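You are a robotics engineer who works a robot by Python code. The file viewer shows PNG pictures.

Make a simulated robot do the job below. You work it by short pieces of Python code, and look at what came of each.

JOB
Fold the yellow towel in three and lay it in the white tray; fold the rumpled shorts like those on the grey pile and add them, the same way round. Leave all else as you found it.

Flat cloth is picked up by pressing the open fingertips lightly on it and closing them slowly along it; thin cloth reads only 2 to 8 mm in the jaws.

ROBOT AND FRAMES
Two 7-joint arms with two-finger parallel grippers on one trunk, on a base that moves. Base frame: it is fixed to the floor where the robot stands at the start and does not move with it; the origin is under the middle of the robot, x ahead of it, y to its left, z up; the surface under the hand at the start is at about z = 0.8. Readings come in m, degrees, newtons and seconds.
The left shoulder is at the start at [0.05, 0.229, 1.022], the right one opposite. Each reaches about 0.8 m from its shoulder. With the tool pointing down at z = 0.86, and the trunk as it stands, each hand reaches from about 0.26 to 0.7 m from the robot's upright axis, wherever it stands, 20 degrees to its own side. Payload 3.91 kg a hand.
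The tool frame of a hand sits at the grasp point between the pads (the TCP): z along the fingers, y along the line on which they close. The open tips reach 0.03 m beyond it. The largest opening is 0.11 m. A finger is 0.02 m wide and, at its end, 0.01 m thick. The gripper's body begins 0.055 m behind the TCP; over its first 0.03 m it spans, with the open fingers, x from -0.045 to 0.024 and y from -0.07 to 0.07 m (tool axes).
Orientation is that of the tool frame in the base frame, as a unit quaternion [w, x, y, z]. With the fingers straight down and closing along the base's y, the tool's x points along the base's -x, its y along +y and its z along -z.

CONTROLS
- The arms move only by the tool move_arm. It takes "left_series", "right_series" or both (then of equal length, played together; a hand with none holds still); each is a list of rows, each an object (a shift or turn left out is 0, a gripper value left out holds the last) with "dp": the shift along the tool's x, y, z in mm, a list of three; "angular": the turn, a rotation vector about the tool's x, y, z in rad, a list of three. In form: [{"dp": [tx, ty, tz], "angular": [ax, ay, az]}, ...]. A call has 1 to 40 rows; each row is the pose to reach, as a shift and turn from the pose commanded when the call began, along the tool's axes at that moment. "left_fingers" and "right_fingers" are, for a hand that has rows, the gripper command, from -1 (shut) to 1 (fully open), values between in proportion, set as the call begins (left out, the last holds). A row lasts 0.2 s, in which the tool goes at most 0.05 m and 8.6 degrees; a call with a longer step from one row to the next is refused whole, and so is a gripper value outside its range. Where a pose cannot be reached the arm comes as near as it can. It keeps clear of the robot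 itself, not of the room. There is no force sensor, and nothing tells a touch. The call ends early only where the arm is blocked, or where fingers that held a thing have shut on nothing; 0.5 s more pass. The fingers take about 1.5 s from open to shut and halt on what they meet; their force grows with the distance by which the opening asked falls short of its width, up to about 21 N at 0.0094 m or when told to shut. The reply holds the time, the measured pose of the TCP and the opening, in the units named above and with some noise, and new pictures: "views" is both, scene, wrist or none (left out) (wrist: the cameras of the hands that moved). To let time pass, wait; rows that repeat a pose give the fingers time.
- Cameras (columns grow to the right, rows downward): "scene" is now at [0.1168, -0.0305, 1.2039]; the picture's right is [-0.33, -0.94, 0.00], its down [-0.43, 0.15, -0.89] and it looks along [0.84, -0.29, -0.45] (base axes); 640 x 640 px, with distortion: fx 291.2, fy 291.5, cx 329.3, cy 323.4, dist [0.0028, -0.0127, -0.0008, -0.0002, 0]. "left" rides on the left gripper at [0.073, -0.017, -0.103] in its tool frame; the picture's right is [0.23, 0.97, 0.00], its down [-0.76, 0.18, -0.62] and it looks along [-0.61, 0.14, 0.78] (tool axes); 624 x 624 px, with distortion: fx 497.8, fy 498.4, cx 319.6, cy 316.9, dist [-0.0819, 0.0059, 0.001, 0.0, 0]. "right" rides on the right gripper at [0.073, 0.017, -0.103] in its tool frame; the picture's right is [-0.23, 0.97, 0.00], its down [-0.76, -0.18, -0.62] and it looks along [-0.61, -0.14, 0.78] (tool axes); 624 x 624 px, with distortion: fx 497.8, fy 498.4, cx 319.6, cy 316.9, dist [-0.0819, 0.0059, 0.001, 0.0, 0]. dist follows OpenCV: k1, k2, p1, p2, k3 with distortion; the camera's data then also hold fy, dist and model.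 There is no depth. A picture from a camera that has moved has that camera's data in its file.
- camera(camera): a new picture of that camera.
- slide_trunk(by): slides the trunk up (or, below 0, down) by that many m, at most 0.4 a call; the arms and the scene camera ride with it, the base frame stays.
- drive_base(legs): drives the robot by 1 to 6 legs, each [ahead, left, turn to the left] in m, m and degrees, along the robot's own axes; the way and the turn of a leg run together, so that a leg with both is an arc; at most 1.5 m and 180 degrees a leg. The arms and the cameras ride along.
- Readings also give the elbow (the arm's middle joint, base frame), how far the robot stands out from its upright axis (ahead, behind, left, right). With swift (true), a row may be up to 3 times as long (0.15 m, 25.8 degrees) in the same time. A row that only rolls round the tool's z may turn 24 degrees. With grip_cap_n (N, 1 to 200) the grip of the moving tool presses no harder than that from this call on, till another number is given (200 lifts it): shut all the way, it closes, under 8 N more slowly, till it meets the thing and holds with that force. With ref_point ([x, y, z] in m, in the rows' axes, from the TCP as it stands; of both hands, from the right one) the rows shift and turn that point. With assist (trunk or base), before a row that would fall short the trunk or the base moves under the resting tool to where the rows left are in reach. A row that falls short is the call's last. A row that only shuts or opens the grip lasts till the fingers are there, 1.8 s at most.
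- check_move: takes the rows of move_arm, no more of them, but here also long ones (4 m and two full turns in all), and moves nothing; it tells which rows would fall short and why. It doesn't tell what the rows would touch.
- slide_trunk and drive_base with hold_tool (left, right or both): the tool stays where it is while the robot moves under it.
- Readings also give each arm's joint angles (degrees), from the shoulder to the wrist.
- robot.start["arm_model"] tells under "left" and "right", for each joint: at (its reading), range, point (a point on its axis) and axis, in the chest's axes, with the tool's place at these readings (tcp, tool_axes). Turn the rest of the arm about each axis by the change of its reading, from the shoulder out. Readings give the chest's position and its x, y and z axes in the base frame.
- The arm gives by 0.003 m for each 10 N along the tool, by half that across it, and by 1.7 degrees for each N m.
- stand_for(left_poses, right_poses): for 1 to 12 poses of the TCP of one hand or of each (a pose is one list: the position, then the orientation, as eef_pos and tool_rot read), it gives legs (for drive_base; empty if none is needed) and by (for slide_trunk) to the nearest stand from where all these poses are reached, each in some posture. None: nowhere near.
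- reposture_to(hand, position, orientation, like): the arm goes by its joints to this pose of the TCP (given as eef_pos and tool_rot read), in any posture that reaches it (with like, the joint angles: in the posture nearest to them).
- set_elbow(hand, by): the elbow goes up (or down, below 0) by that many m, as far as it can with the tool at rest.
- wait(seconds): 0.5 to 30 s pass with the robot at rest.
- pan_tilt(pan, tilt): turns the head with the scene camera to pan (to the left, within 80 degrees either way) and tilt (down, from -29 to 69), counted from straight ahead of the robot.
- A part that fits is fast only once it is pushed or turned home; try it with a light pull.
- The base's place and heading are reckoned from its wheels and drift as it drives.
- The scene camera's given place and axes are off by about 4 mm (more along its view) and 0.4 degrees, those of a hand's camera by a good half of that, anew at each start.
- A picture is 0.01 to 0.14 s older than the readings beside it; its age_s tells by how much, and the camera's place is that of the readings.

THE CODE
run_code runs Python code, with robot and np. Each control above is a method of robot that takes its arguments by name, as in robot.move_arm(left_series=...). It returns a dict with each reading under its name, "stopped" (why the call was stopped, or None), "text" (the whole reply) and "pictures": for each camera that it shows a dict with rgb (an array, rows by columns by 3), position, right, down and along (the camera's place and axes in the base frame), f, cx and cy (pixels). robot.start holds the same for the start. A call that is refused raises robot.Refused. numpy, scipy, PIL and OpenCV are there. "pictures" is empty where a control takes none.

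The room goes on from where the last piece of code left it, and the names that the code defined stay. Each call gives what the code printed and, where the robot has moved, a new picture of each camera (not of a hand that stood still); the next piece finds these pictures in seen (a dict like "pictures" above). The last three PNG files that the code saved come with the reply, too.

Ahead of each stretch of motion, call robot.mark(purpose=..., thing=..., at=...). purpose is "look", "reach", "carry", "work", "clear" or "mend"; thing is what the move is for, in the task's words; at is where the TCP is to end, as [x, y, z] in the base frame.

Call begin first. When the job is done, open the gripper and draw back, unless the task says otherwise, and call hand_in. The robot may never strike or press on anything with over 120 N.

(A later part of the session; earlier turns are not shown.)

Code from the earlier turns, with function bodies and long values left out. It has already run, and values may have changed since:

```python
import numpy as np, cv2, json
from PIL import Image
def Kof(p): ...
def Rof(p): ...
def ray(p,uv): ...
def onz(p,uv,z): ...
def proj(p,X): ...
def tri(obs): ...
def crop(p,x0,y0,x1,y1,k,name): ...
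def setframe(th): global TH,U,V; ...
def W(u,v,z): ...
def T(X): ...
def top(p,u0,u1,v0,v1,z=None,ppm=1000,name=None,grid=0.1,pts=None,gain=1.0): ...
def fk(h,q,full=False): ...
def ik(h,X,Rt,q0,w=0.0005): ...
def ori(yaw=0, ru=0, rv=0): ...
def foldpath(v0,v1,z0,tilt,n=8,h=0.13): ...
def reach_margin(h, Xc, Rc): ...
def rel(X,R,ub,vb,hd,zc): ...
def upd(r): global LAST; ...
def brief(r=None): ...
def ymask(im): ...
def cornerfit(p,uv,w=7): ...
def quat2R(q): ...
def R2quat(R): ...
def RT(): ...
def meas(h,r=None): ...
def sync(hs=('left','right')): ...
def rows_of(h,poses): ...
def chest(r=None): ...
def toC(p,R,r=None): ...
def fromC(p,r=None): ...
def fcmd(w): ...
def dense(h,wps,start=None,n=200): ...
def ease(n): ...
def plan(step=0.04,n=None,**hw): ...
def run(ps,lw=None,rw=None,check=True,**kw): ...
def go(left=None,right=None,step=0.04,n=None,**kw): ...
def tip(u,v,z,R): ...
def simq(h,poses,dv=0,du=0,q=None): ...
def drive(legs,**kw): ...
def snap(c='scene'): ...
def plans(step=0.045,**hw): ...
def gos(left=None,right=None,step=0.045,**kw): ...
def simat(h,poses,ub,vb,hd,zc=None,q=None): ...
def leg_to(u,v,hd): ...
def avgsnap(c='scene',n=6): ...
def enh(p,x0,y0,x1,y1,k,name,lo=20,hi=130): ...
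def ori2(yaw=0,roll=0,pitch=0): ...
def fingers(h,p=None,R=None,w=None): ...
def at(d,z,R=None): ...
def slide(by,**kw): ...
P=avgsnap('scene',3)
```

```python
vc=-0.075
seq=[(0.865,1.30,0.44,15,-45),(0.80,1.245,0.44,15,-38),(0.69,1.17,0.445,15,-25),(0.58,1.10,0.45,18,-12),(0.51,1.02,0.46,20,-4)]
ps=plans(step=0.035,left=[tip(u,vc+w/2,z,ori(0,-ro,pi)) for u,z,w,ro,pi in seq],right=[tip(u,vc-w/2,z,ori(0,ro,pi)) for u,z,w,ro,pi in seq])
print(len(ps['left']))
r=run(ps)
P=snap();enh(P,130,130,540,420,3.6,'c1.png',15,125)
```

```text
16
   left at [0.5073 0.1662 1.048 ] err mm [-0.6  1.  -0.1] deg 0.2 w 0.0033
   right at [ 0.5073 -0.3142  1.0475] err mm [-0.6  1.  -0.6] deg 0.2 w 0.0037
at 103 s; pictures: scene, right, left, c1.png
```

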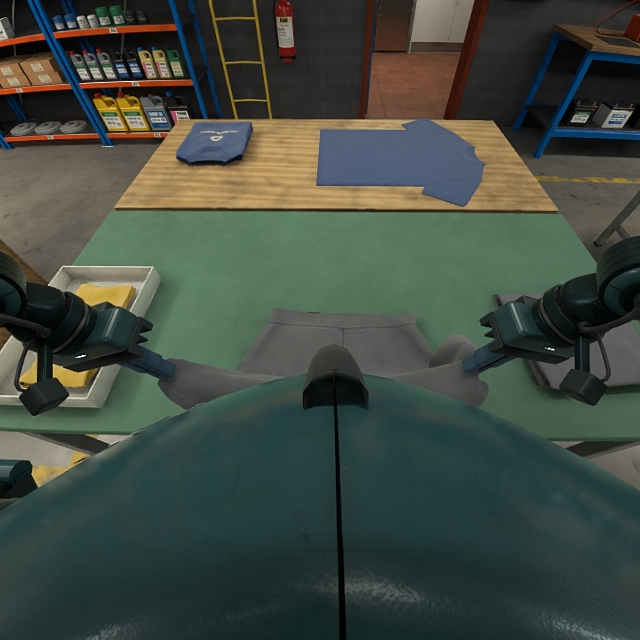

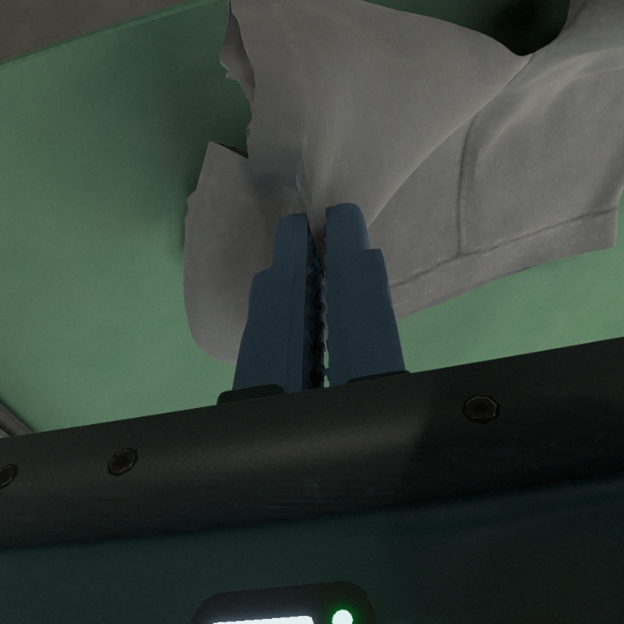

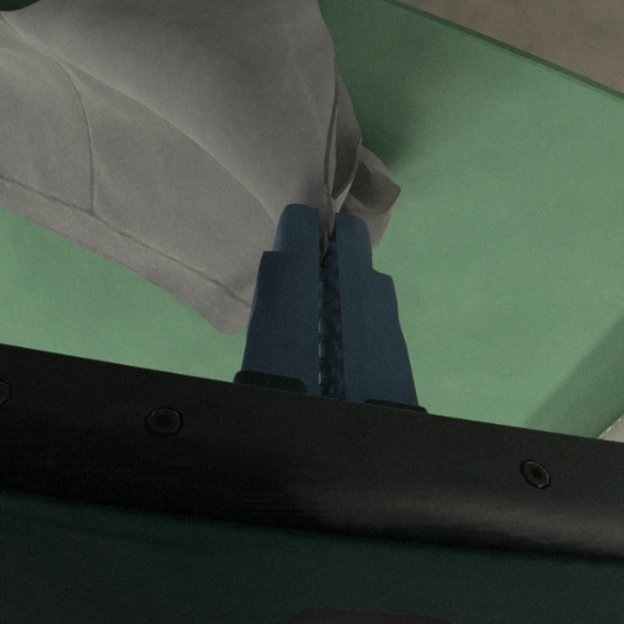

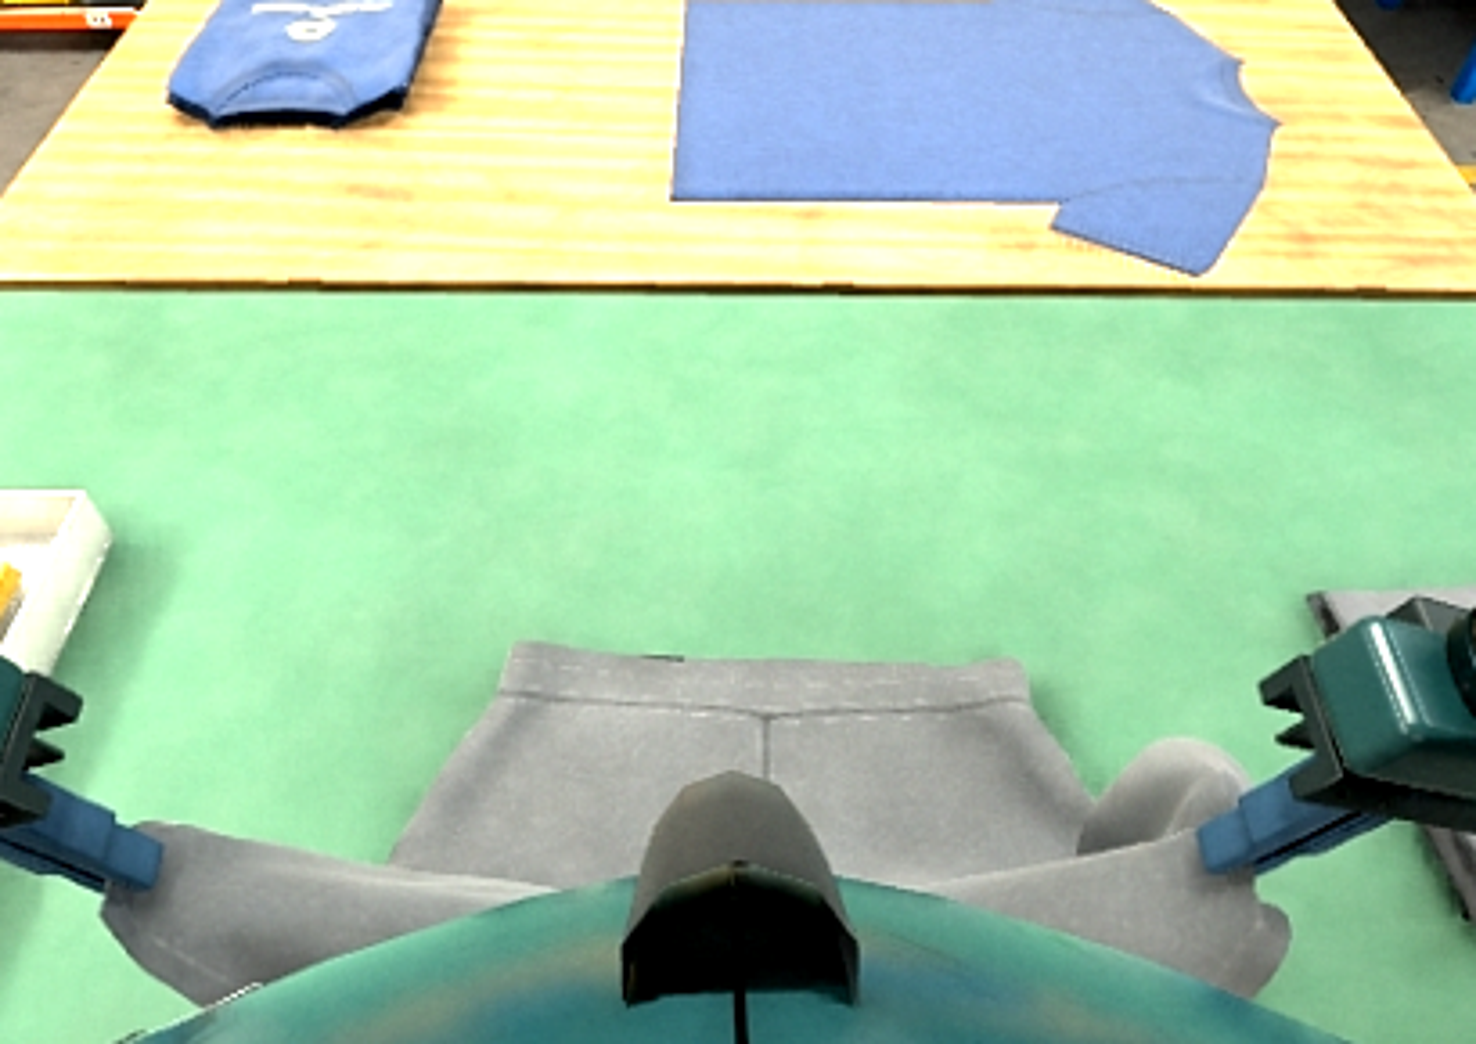

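```python
S12=dict(seen)
X,res=tri([(S12['right'],(526,56)),(S12['left'],(6,12))]);print('crotch',T(X).round(3),res)
X,res=tri([(S12['right'],(461,254)),(S12['left'],(93,213))]);print('waist seam mid',T(X).round(3),res)
for uv in[(273,308.5),(413,313.5)]: print(T(onz(S12['scene'],uv,0.81)).round(3))
for uv in[(0,65),(190,3)]: print('edge',T(onz(S12['right'],uv,0.805)).round(3))
for uv in[(400,3),(620,97)]: print('edge',T(onz(S12['left'],uv,0.805)).round(3))
a=top(S12['right'],0.35,0.9,-0.45,0.25,ppm=1400,z=0.81,gain=1.6);b=top(S12['left'],0.35,0.9,-0.45,0.25,ppm=1400,z=0.81,gain=1.6)
Image.fromarray(np.vstack([a,b])).save('t0.png')
```

```text
crotch [ 0.534 -0.118  0.878] [np.float64(0.0030470405361823615), np.float64(0.003047040536182403)]
waist seam mid [ 0.732 -0.126  0.8  ] [np.float64(0.0019974608195235575), np.float64(0.0019974608195233636)]
[0.791 0.052 0.81 ]
[ 0.768 -0.314  0.81 ]
edge [ 0.46  -0.409  0.805]
edge [ 0.464 -0.295  0.805]
edge [0.472 0.118 0.805]
edge [0.479 0.259 0.805]
at 103 s; pictures: t0.png
```

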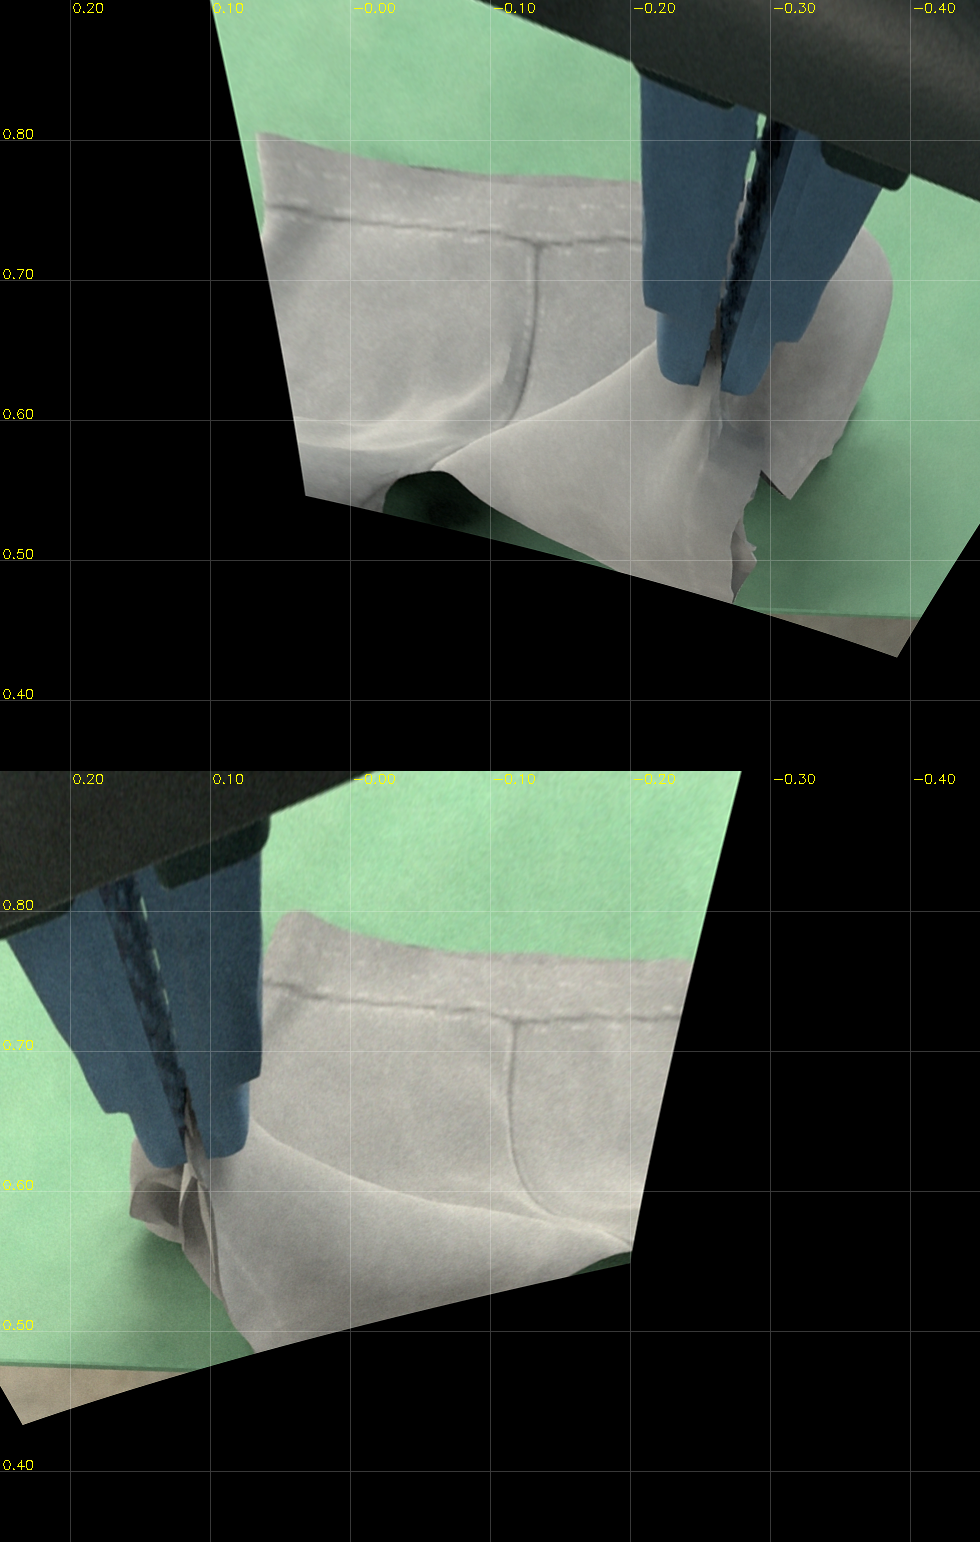

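```python
go(left=[tip(0.468,0.135,0.99,ori(0,-20,10))],right=[tip(0.468,-0.33,0.99,ori(0,20,10))],step=0.035)
drive([leg_to(0.152,-0.085,-0.8)])
slide(-0.15)
```

```text
left at [0.4726 0.1458 1.0179] err mm [-0.6  0.7  0.1] deg 0.1 w 0.0033
   right at [ 0.4729 -0.3395  1.0181] err mm [-0.3  0.6  0.3] deg 0.2 w 0.0037
t 107.0 stopped None base [ 0.1557 -0.0839] -22.3 chest z 1.2764
  left [0.4132 0.1473 1.0178] w 0.0033 q [98.0, 81.1, -118.7, 137.0, -83.9, 64.7, -130.5]
  right [ 0.4146 -0.3375  1.0181] w 0.0037 q [73.5, 83.1, -92.0, 134.2, -83.0, 69.8, -136.0]
t 109.4 stopped None base [ 0.1554 -0.0839] -22.3 chest z 1.1262
  left [0.4135 0.1473 0.8686] w 0.0033 q [97.0, 81.2, -117.3, 137.1, -83.8, 65.0, -130.4]
  right [ 0.4147 -0.3373  0.8685] w 0.0037 q [75.6, 83.1, -94.1, 134.3, -82.8, 69.6, -136.0]
at 109 s; pictures: scene, right, left
```

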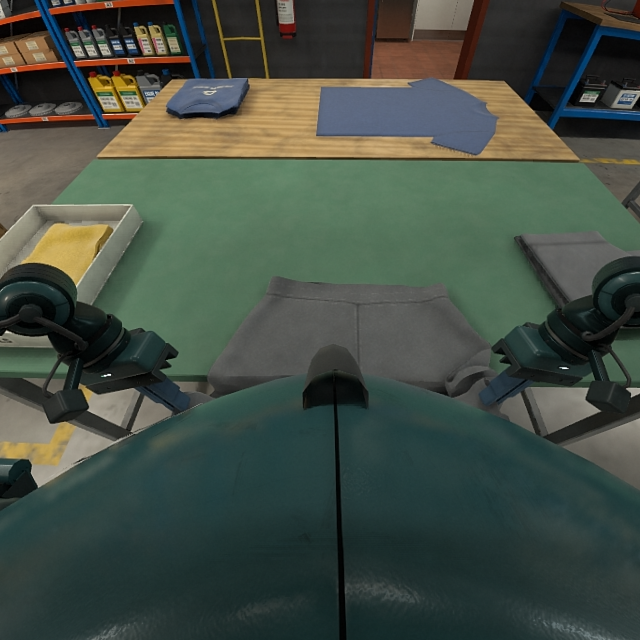

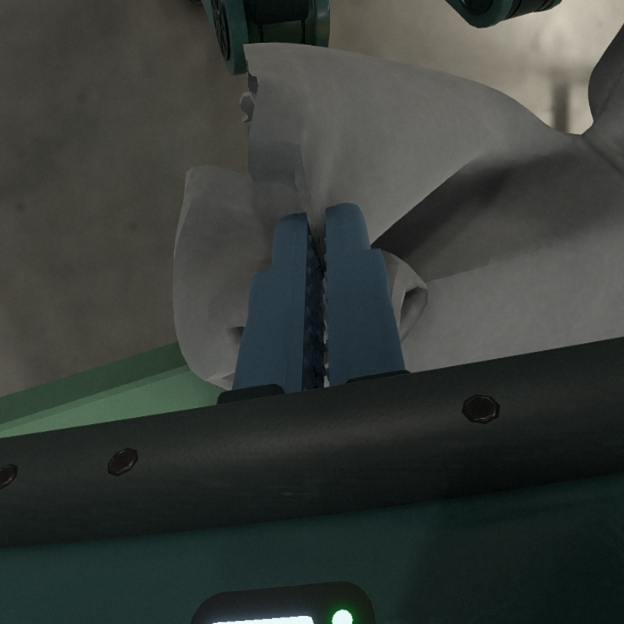

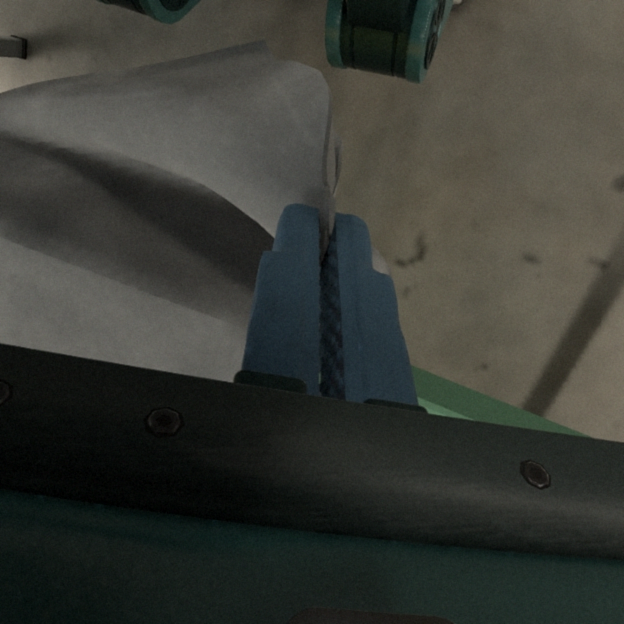

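```python
P=avgsnap('scene',3);top(P,0.40,0.85,-0.5,0.25,ppm=2000,z=0.809,gain=1.6,name='t0.png',grid=0.05)
```

```text
at 111 s; pictures: t0.png
```

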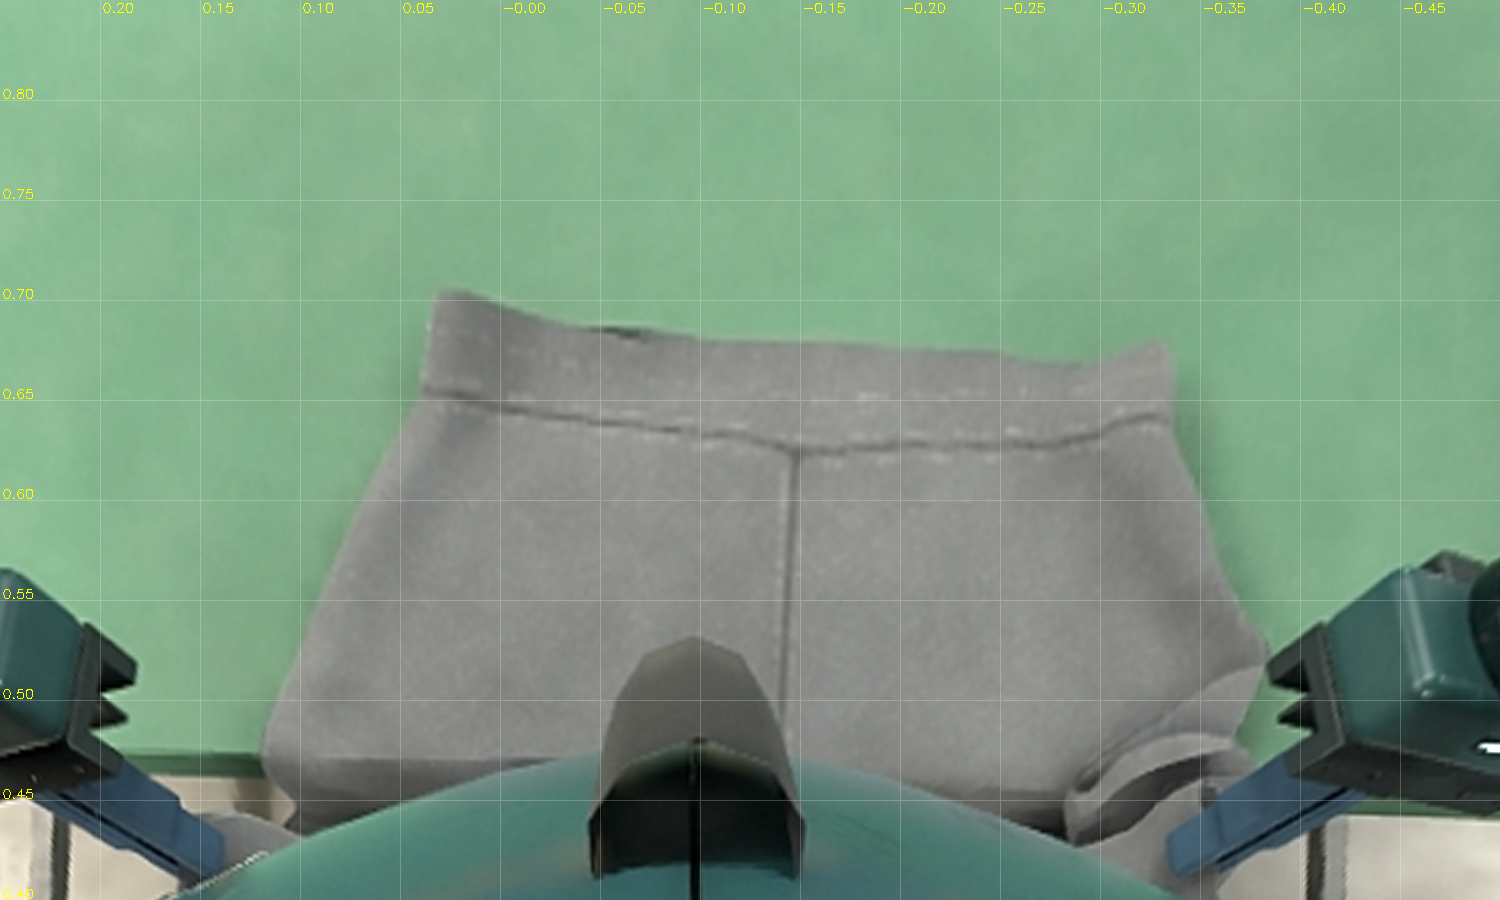

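```python
robot.mark(purpose="mend",thing="shorts, legs back onto the table",at=W(0.61,0.13,0.87).tolist())
gos(left=[tip(0.42,0.13,0.92,ori(0,-20,6)),tip(0.51,0.115,0.96,ori(0,-20,0)),tip(0.59,0.115,0.90,ori(0,-20,0)),tip(0.605,0.118,0.84,ori(0,-20,0))],
    right=[tip(0.42,-0.335,0.92,ori(0,20,6)),tip(0.50,-0.355,0.96,ori(0,20,0)),tip(0.57,-0.38,0.90,ori(0,20,0)),tip(0.585,-0.39,0.84,ori(0,20,0))],step=0.04)
P=snap();top(P,0.40,0.85,-0.5,0.25,ppm=2000,z=0.809,gain=1.6,name='t0.png',grid=0.05)
```

```text
left at [0.6048 0.1284 0.8673] err mm [-0.2  0.1 -0.9] deg 0.5 w 0.0033
   right at [ 0.5854 -0.4002  0.8679] err mm [ 0.4  0.1 -0.3] deg 0.1 w 0.0037
at 114 s; pictures: scene, right, left, t0.png
```

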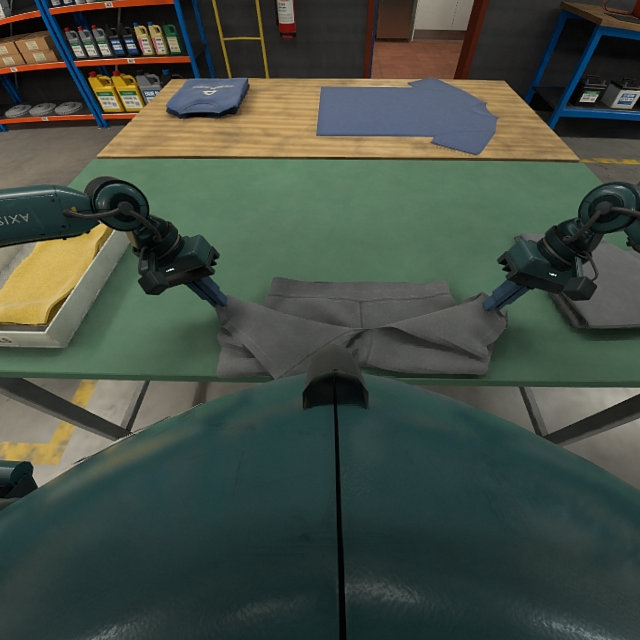

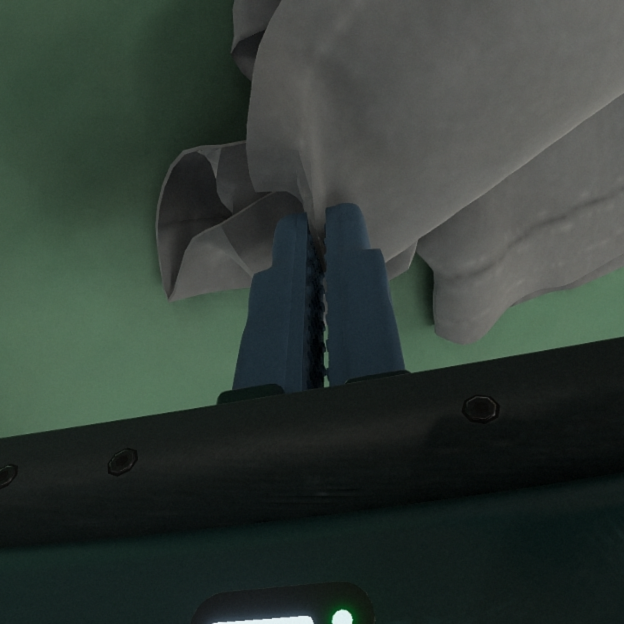

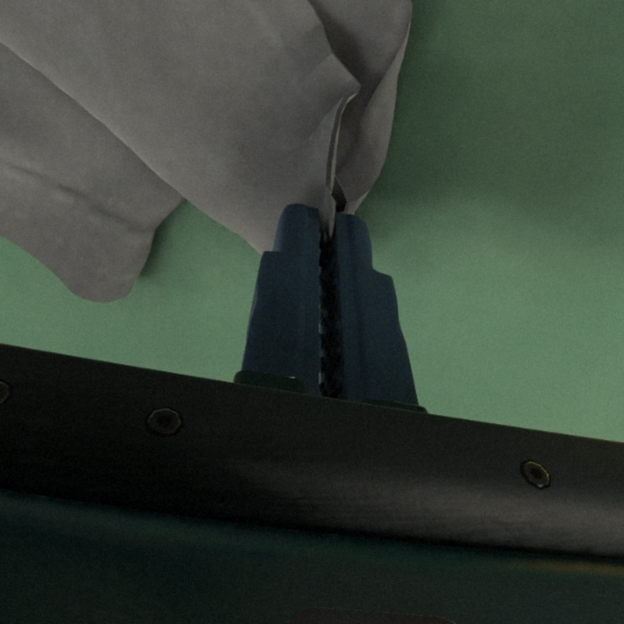

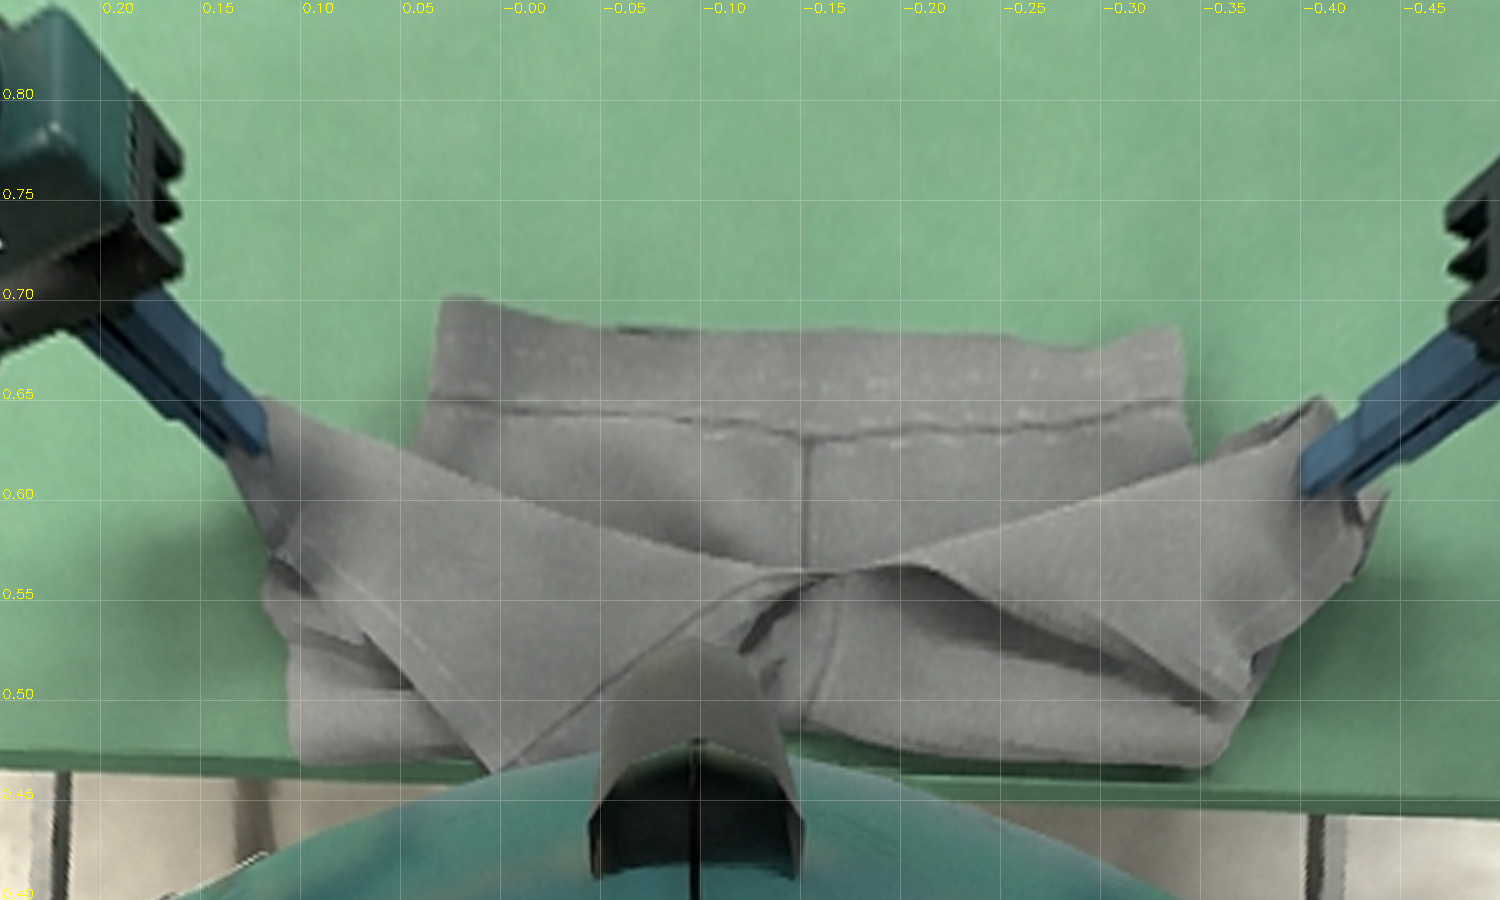

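```python
robot.mark(purpose="reach",thing="shorts, both waist corners",at=W(0.668,0.013,0.835).tolist())
RL=ori(-3,-5);RR=ori(0,5)
ps={'left':[tip(0.605,0.118,0.843,ori(0,-20)),tip(0.605,0.119,0.848,ori(0,-20)),tip(0.612,0.115,0.87,ori(0,-17)),tip(0.635,0.085,0.882,ori(-1,-12)),tip(0.658,0.048,0.872,ori(-2,-7)),tip(0.668,0.02,0.855,RL),tip(0.668,0.015,0.843,RL)],
'right':[tip(0.585,-0.39,0.843,ori(0,20)),tip(0.585,-0.391,0.848,ori(0,20)),tip(0.593,-0.388,0.87,ori(0,17)),tip(0.62,-0.365,0.882,ori(0,12)),tip(0.648,-0.338,0.872,ori(0,7)),tip(0.66,-0.324,0.855,RR),tip(0.66,-0.322,0.843,RR)]}
r=run(ps,lw=0.046,rw=0.046)
pl,pr=snap('left'),snap('right')
a=top(pl,0.60,0.74,-0.07,0.10,ppm=4000,z=0.812,gain=1.8,grid=0.02,pts=fingers('left'));b=top(pr,0.60,0.74,-0.41,-0.24,ppm=4000,z=0.812,gain=1.8,grid=0.02,pts=fingers('right'))
Image.fromarray(np.hstack([a,b])).save('t0.png')
```

```text
left at [0.6681 0.0176 0.8715] err mm [ 0.1 -0.  -1.4] deg 0.3 w 0.0462
   right at [ 0.6603 -0.325   0.8713] err mm [ 0.3 -0.3 -1.6] deg 0.3 w 0.0458
at 115 s; pictures: scene, right, left, t0.png
```

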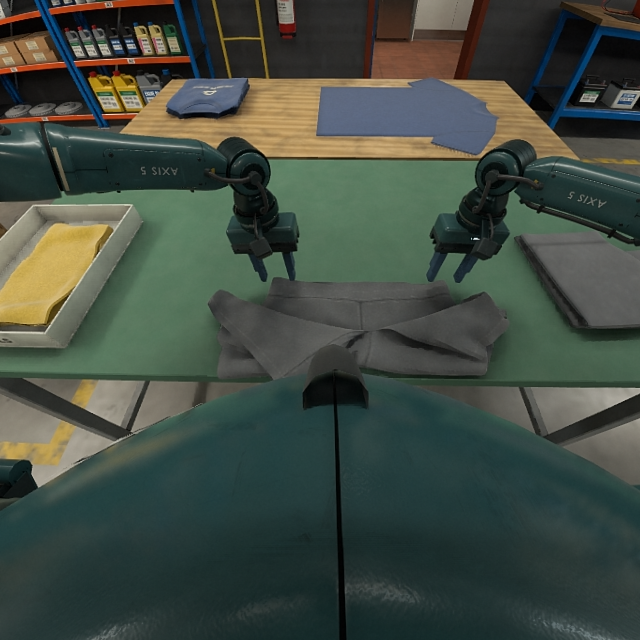

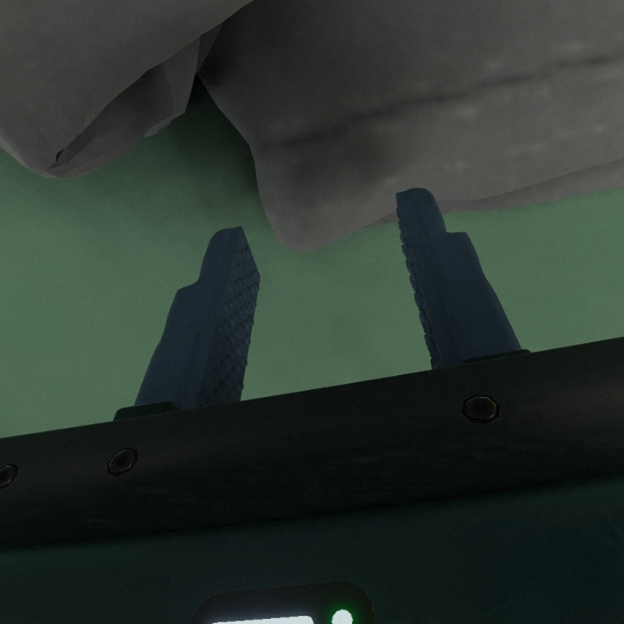

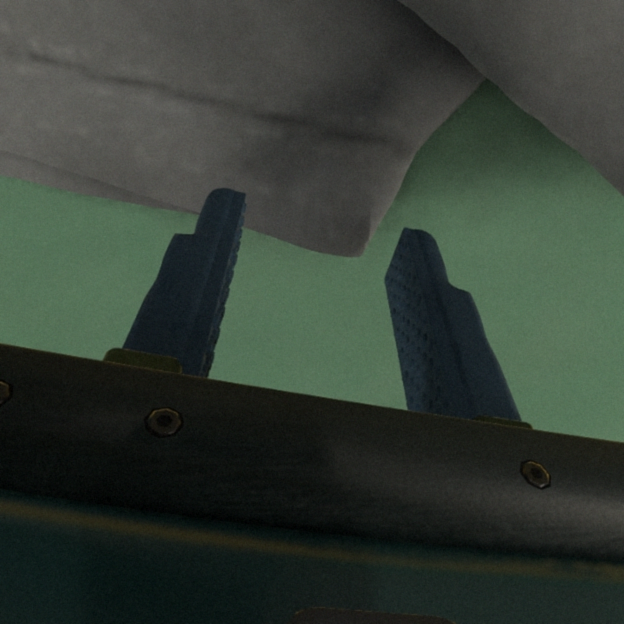

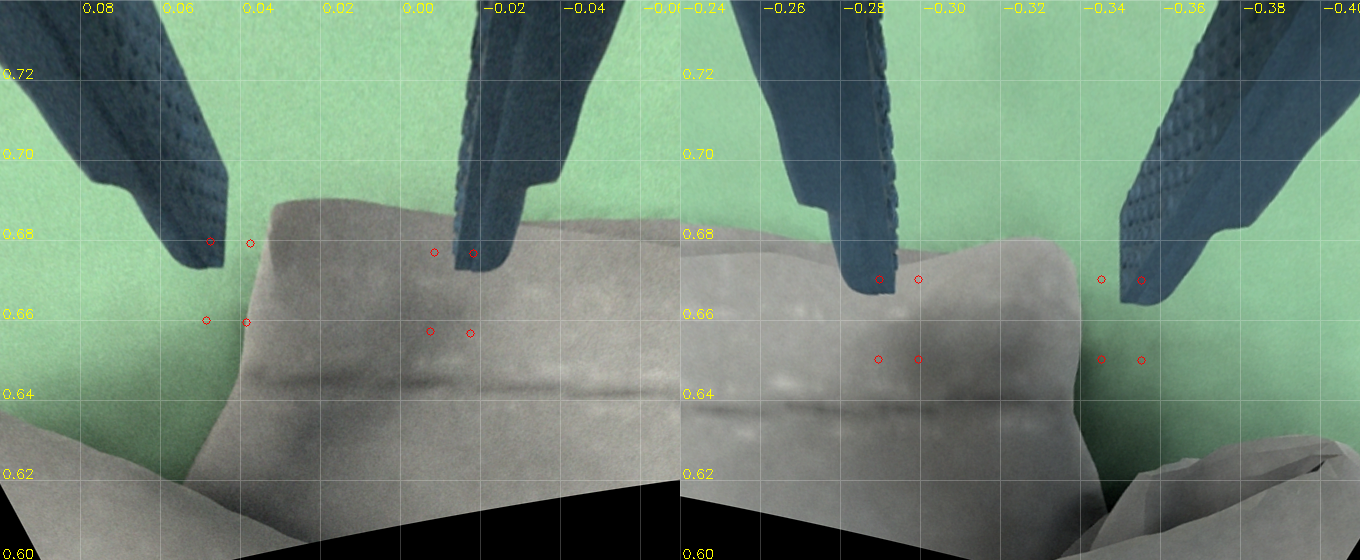

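```python
go(left=[tip(0.664,0.021,0.8035,RL)],right=[tip(0.657,-0.323,0.8035,RR)],n=3)
r=run({'left':[tip(0.664,0.021-d,0.8025,RL) for d in(0.009,0.013,0.013)],'right':[tip(0.657,-0.323+d,0.8025,RR) for d in(0.009,0.013,0.013)]},lw=0,rw=0)
```

```text
left at [0.6633 0.0235 0.8332] err mm [-0.7 -0.1 -0.2] deg 0.4 w 0.0462
   right at [ 0.6573 -0.3251  0.8346] err mm [0.3 0.6 1.2] deg 0.2 w 0.0458
   left at [0.6634 0.0096 0.8338] err mm [-0.6 -1.   1.4] deg 0.4 w 0.009
   right at [ 0.6571 -0.3113  0.8348] err mm [0.1 1.4 2.4] deg 0.6 w 0.0077
at 118 s; pictures: scene, right, left
```

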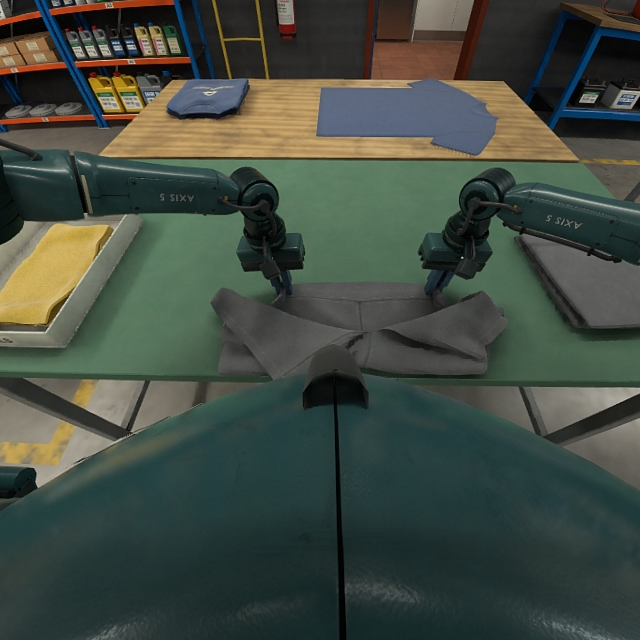

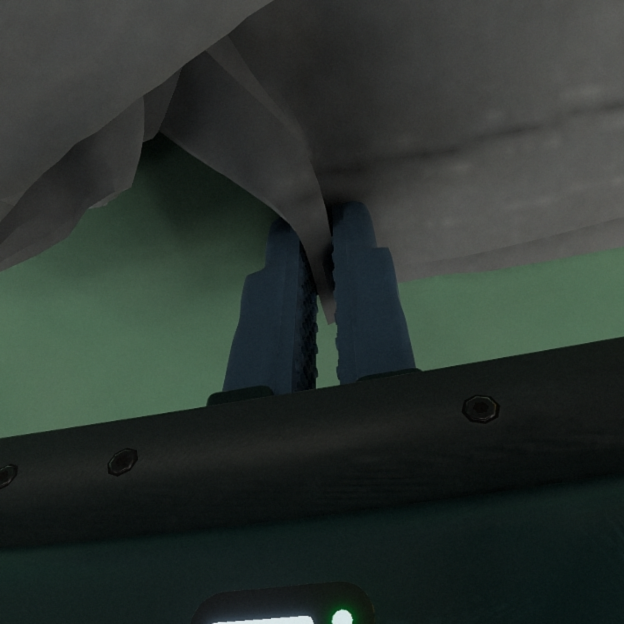

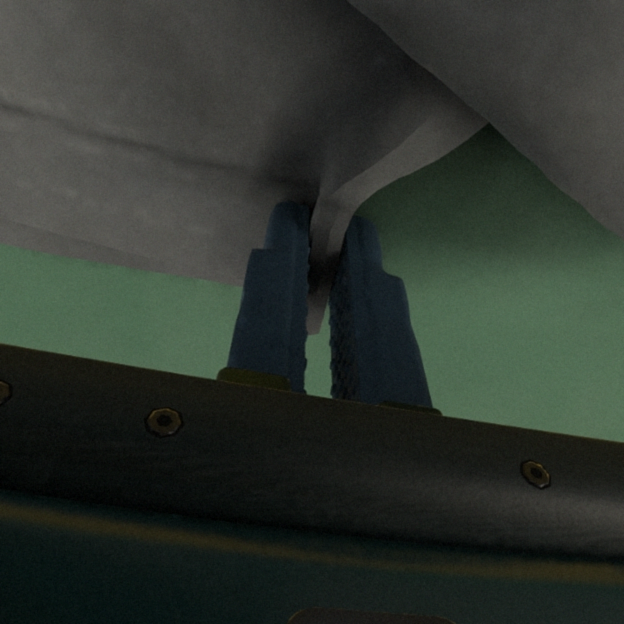

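```python
vc=-0.11;hw=0.158
def pair(u,z,pi,ro,c=None,w=None):
    c=vc if c is None else c; w=hw if w is None else w
    return tip(u,c+w,z,ori(0,-ro,pi)),tip(u,c-w,z,ori(0,ro,pi))
seq=[pair(0.66,0.87,-8,7,-0.148),pair(0.63,1.02,-28,14,-0.135),pair(0.57,1.17,-42,22,-0.12),pair(0.53,1.285,-48,26)]
ps=plans(step=0.04,left=[a for a,b in seq],right=[b for a,b in seq])
for h in ps: print(simq(h,ps[h]))
nx=[pair(0.49,1.25,-45,26),pair(0.52,1.17,-45,22),pair(0.70,1.0,-45,12),pair(0.88,0.825,-45,5)]
for i,h in enumerate(ps): print(simq(h,[x[i] for x in nx],q=simq(h,ps[h])[1]))
robot.mark(purpose="work",thing="shorts, hang them straight by the waist",at=W(0.51,0.06,1.30).tolist())
r=run(ps)
```

```text
([0, 0, 0, 0, 0, 0, 0, 0, 0, 0, 0, 0, 0, 0], array([146.,  54., -84., 121., -76.,  82., -92.]))
([0, 0, 0, 0, 0, 0, 0, 0, 0, 0, 0, 0, 0, 0], array([123.,  58., -57., 121., -81.,  94., -98.]))
([0, 0, 0, 0], array([  86.,   20., -114.,   61., -126.,   36., -106.]))
([0, 0, 0, 0], array([  75.,   26.,  -92.,   61., -132.,   41., -123.]))
   left at [0.5068 0.0556 1.3022] err mm [-0.9 -1.2 -0.8] deg 0.2 w 0.0084
   right at [ 0.5083 -0.2753  1.302 ] err mm [ 0.6  1.5 -1. ] deg 0.3 w 0.0048
at 121 s; pictures: scene, right, left
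```

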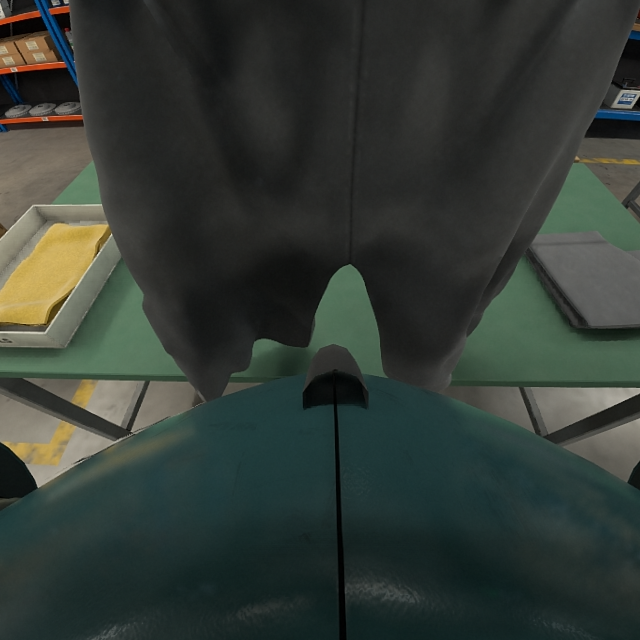

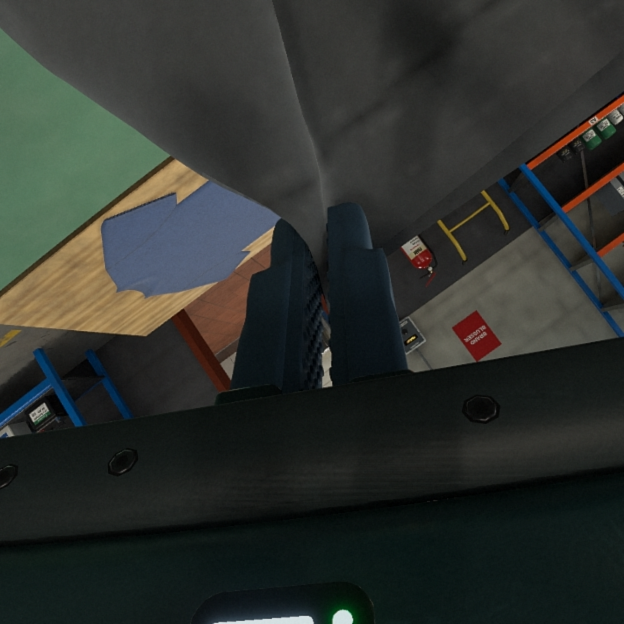

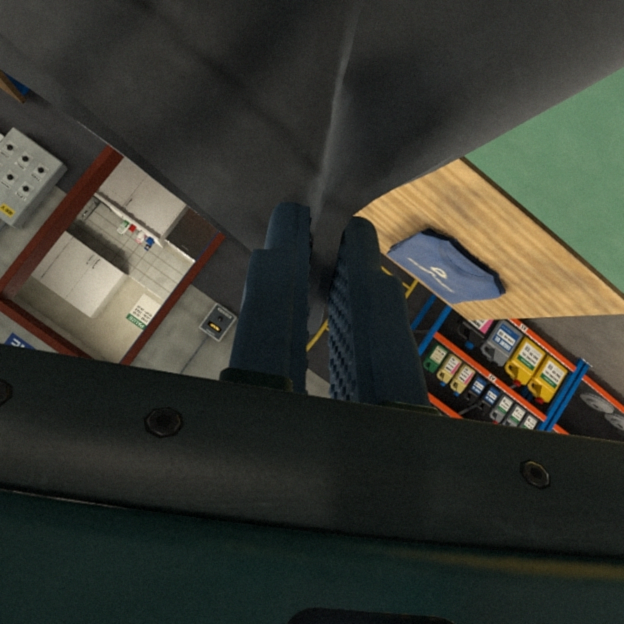

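```python
hw=0.155
seq=[pair(0.46,1.27,-42,26),pair(0.445,1.18,-36,22),pair(0.52,1.085,-34,16),pair(0.66,0.985,-36,10),pair(0.80,0.905,-40,6),pair(0.90,0.835,-45,4)]
ps=plans(step=0.04,left=[a for a,b in seq],right=[b for a,b in seq])
print(len(ps['left']))
robot.mark(purpose="work",thing="shorts, lay them out flat",at=W(0.88,0.045,0.855).tolist())
r=run(ps)
P=snap();top(P,0.40,1.0,-0.5,0.25,ppm=1900,z=0.809,gain=1.6,name='t0.png',grid=0.05)
```

```text
20
Traceback (most recent call last):
  File "code63", line 7, in <module>
    r=run(ps)
  File "code12", line 31, in run
    if 'fall short' in c['text'] and 'no row' not in c['text'].lower(): raise Exception(c['text'])
                                                                        ^^^^^^^^^^^^^^^^^^^^^^^^^^
Exception: left hand would fall short: row 5 (row 5: the arm would meet the robot's body; short by 0.005 m and 0.0 degrees; another posture of the arm reaches the last pose; with assist the robot looks for a place from which the rows are in reach)
at 121 s; pictures: scene
```

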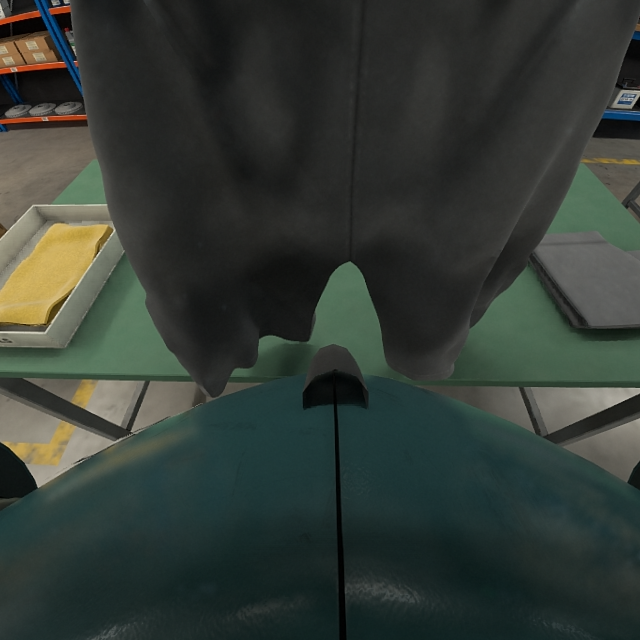

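```python
for un,pi,ro in((0.42,-12,26),(0.43,-15,24),(0.435,-20,26),(0.445,-22,24)):
    seq=[pair(un+0.015,1.265,pi-12,ro+2),pair(un,1.18,pi,ro),pair(0.515,1.085,-24,16),pair(0.66,0.985,-32,10),pair(0.80,0.905,-40,6),pair(0.90,0.835,-45,4)]
    ps=plans(step=0.04,left=[a for a,b in seq],right=[b for a,b in seq])
    t=robot.check_move(**{h+'_series':rows_of(h,p) for h,p in ps.items()})['text'];print(un,pi,ro,len(ps['left']),t[:200])
```

```text
0.42 -12 26 22 every row is in reach
0.43 -15 24 21 every row is in reach
0.435 -20 26 21 every row is in reach
0.445 -22 24 20 every row is in reach
at 125 s; pictures: scene
```

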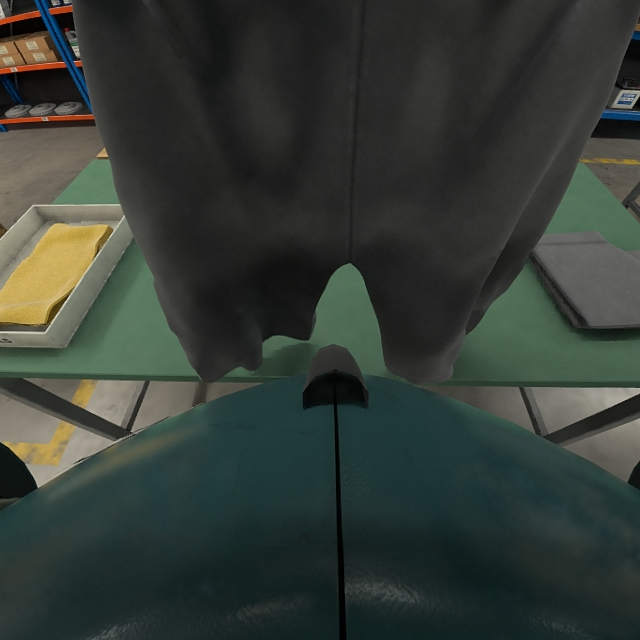

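```python
seq=[pair(0.432,1.275,-24,28),pair(0.42,1.18,-12,26),pair(0.515,1.085,-24,16),pair(0.66,0.985,-32,10),pair(0.80,0.905,-40,6),pair(0.90,0.835,-45,4)]
ps=plans(step=0.04,left=[a for a,b in seq],right=[b for a,b in seq])
robot.mark(purpose="work",thing="shorts, lay them out flat",at=W(0.88,0.045,0.855).tolist())
r=run(ps)
P=snap();top(P,0.40,1.0,-0.5,0.25,ppm=1900,z=0.809,gain=1.6,name='t0.png',grid=0.05)
```

```text
left at [0.8781 0.0455 0.8555] err mm [-0.7 -0.9 -0.7] deg 0.3 w 0.0084
   right at [ 0.8787 -0.2667  0.8548] err mm [-0.1 -0.2 -1.4] deg 0.2 w 0.0046
at 130 s; pictures: scene, right, left, t0.png
```

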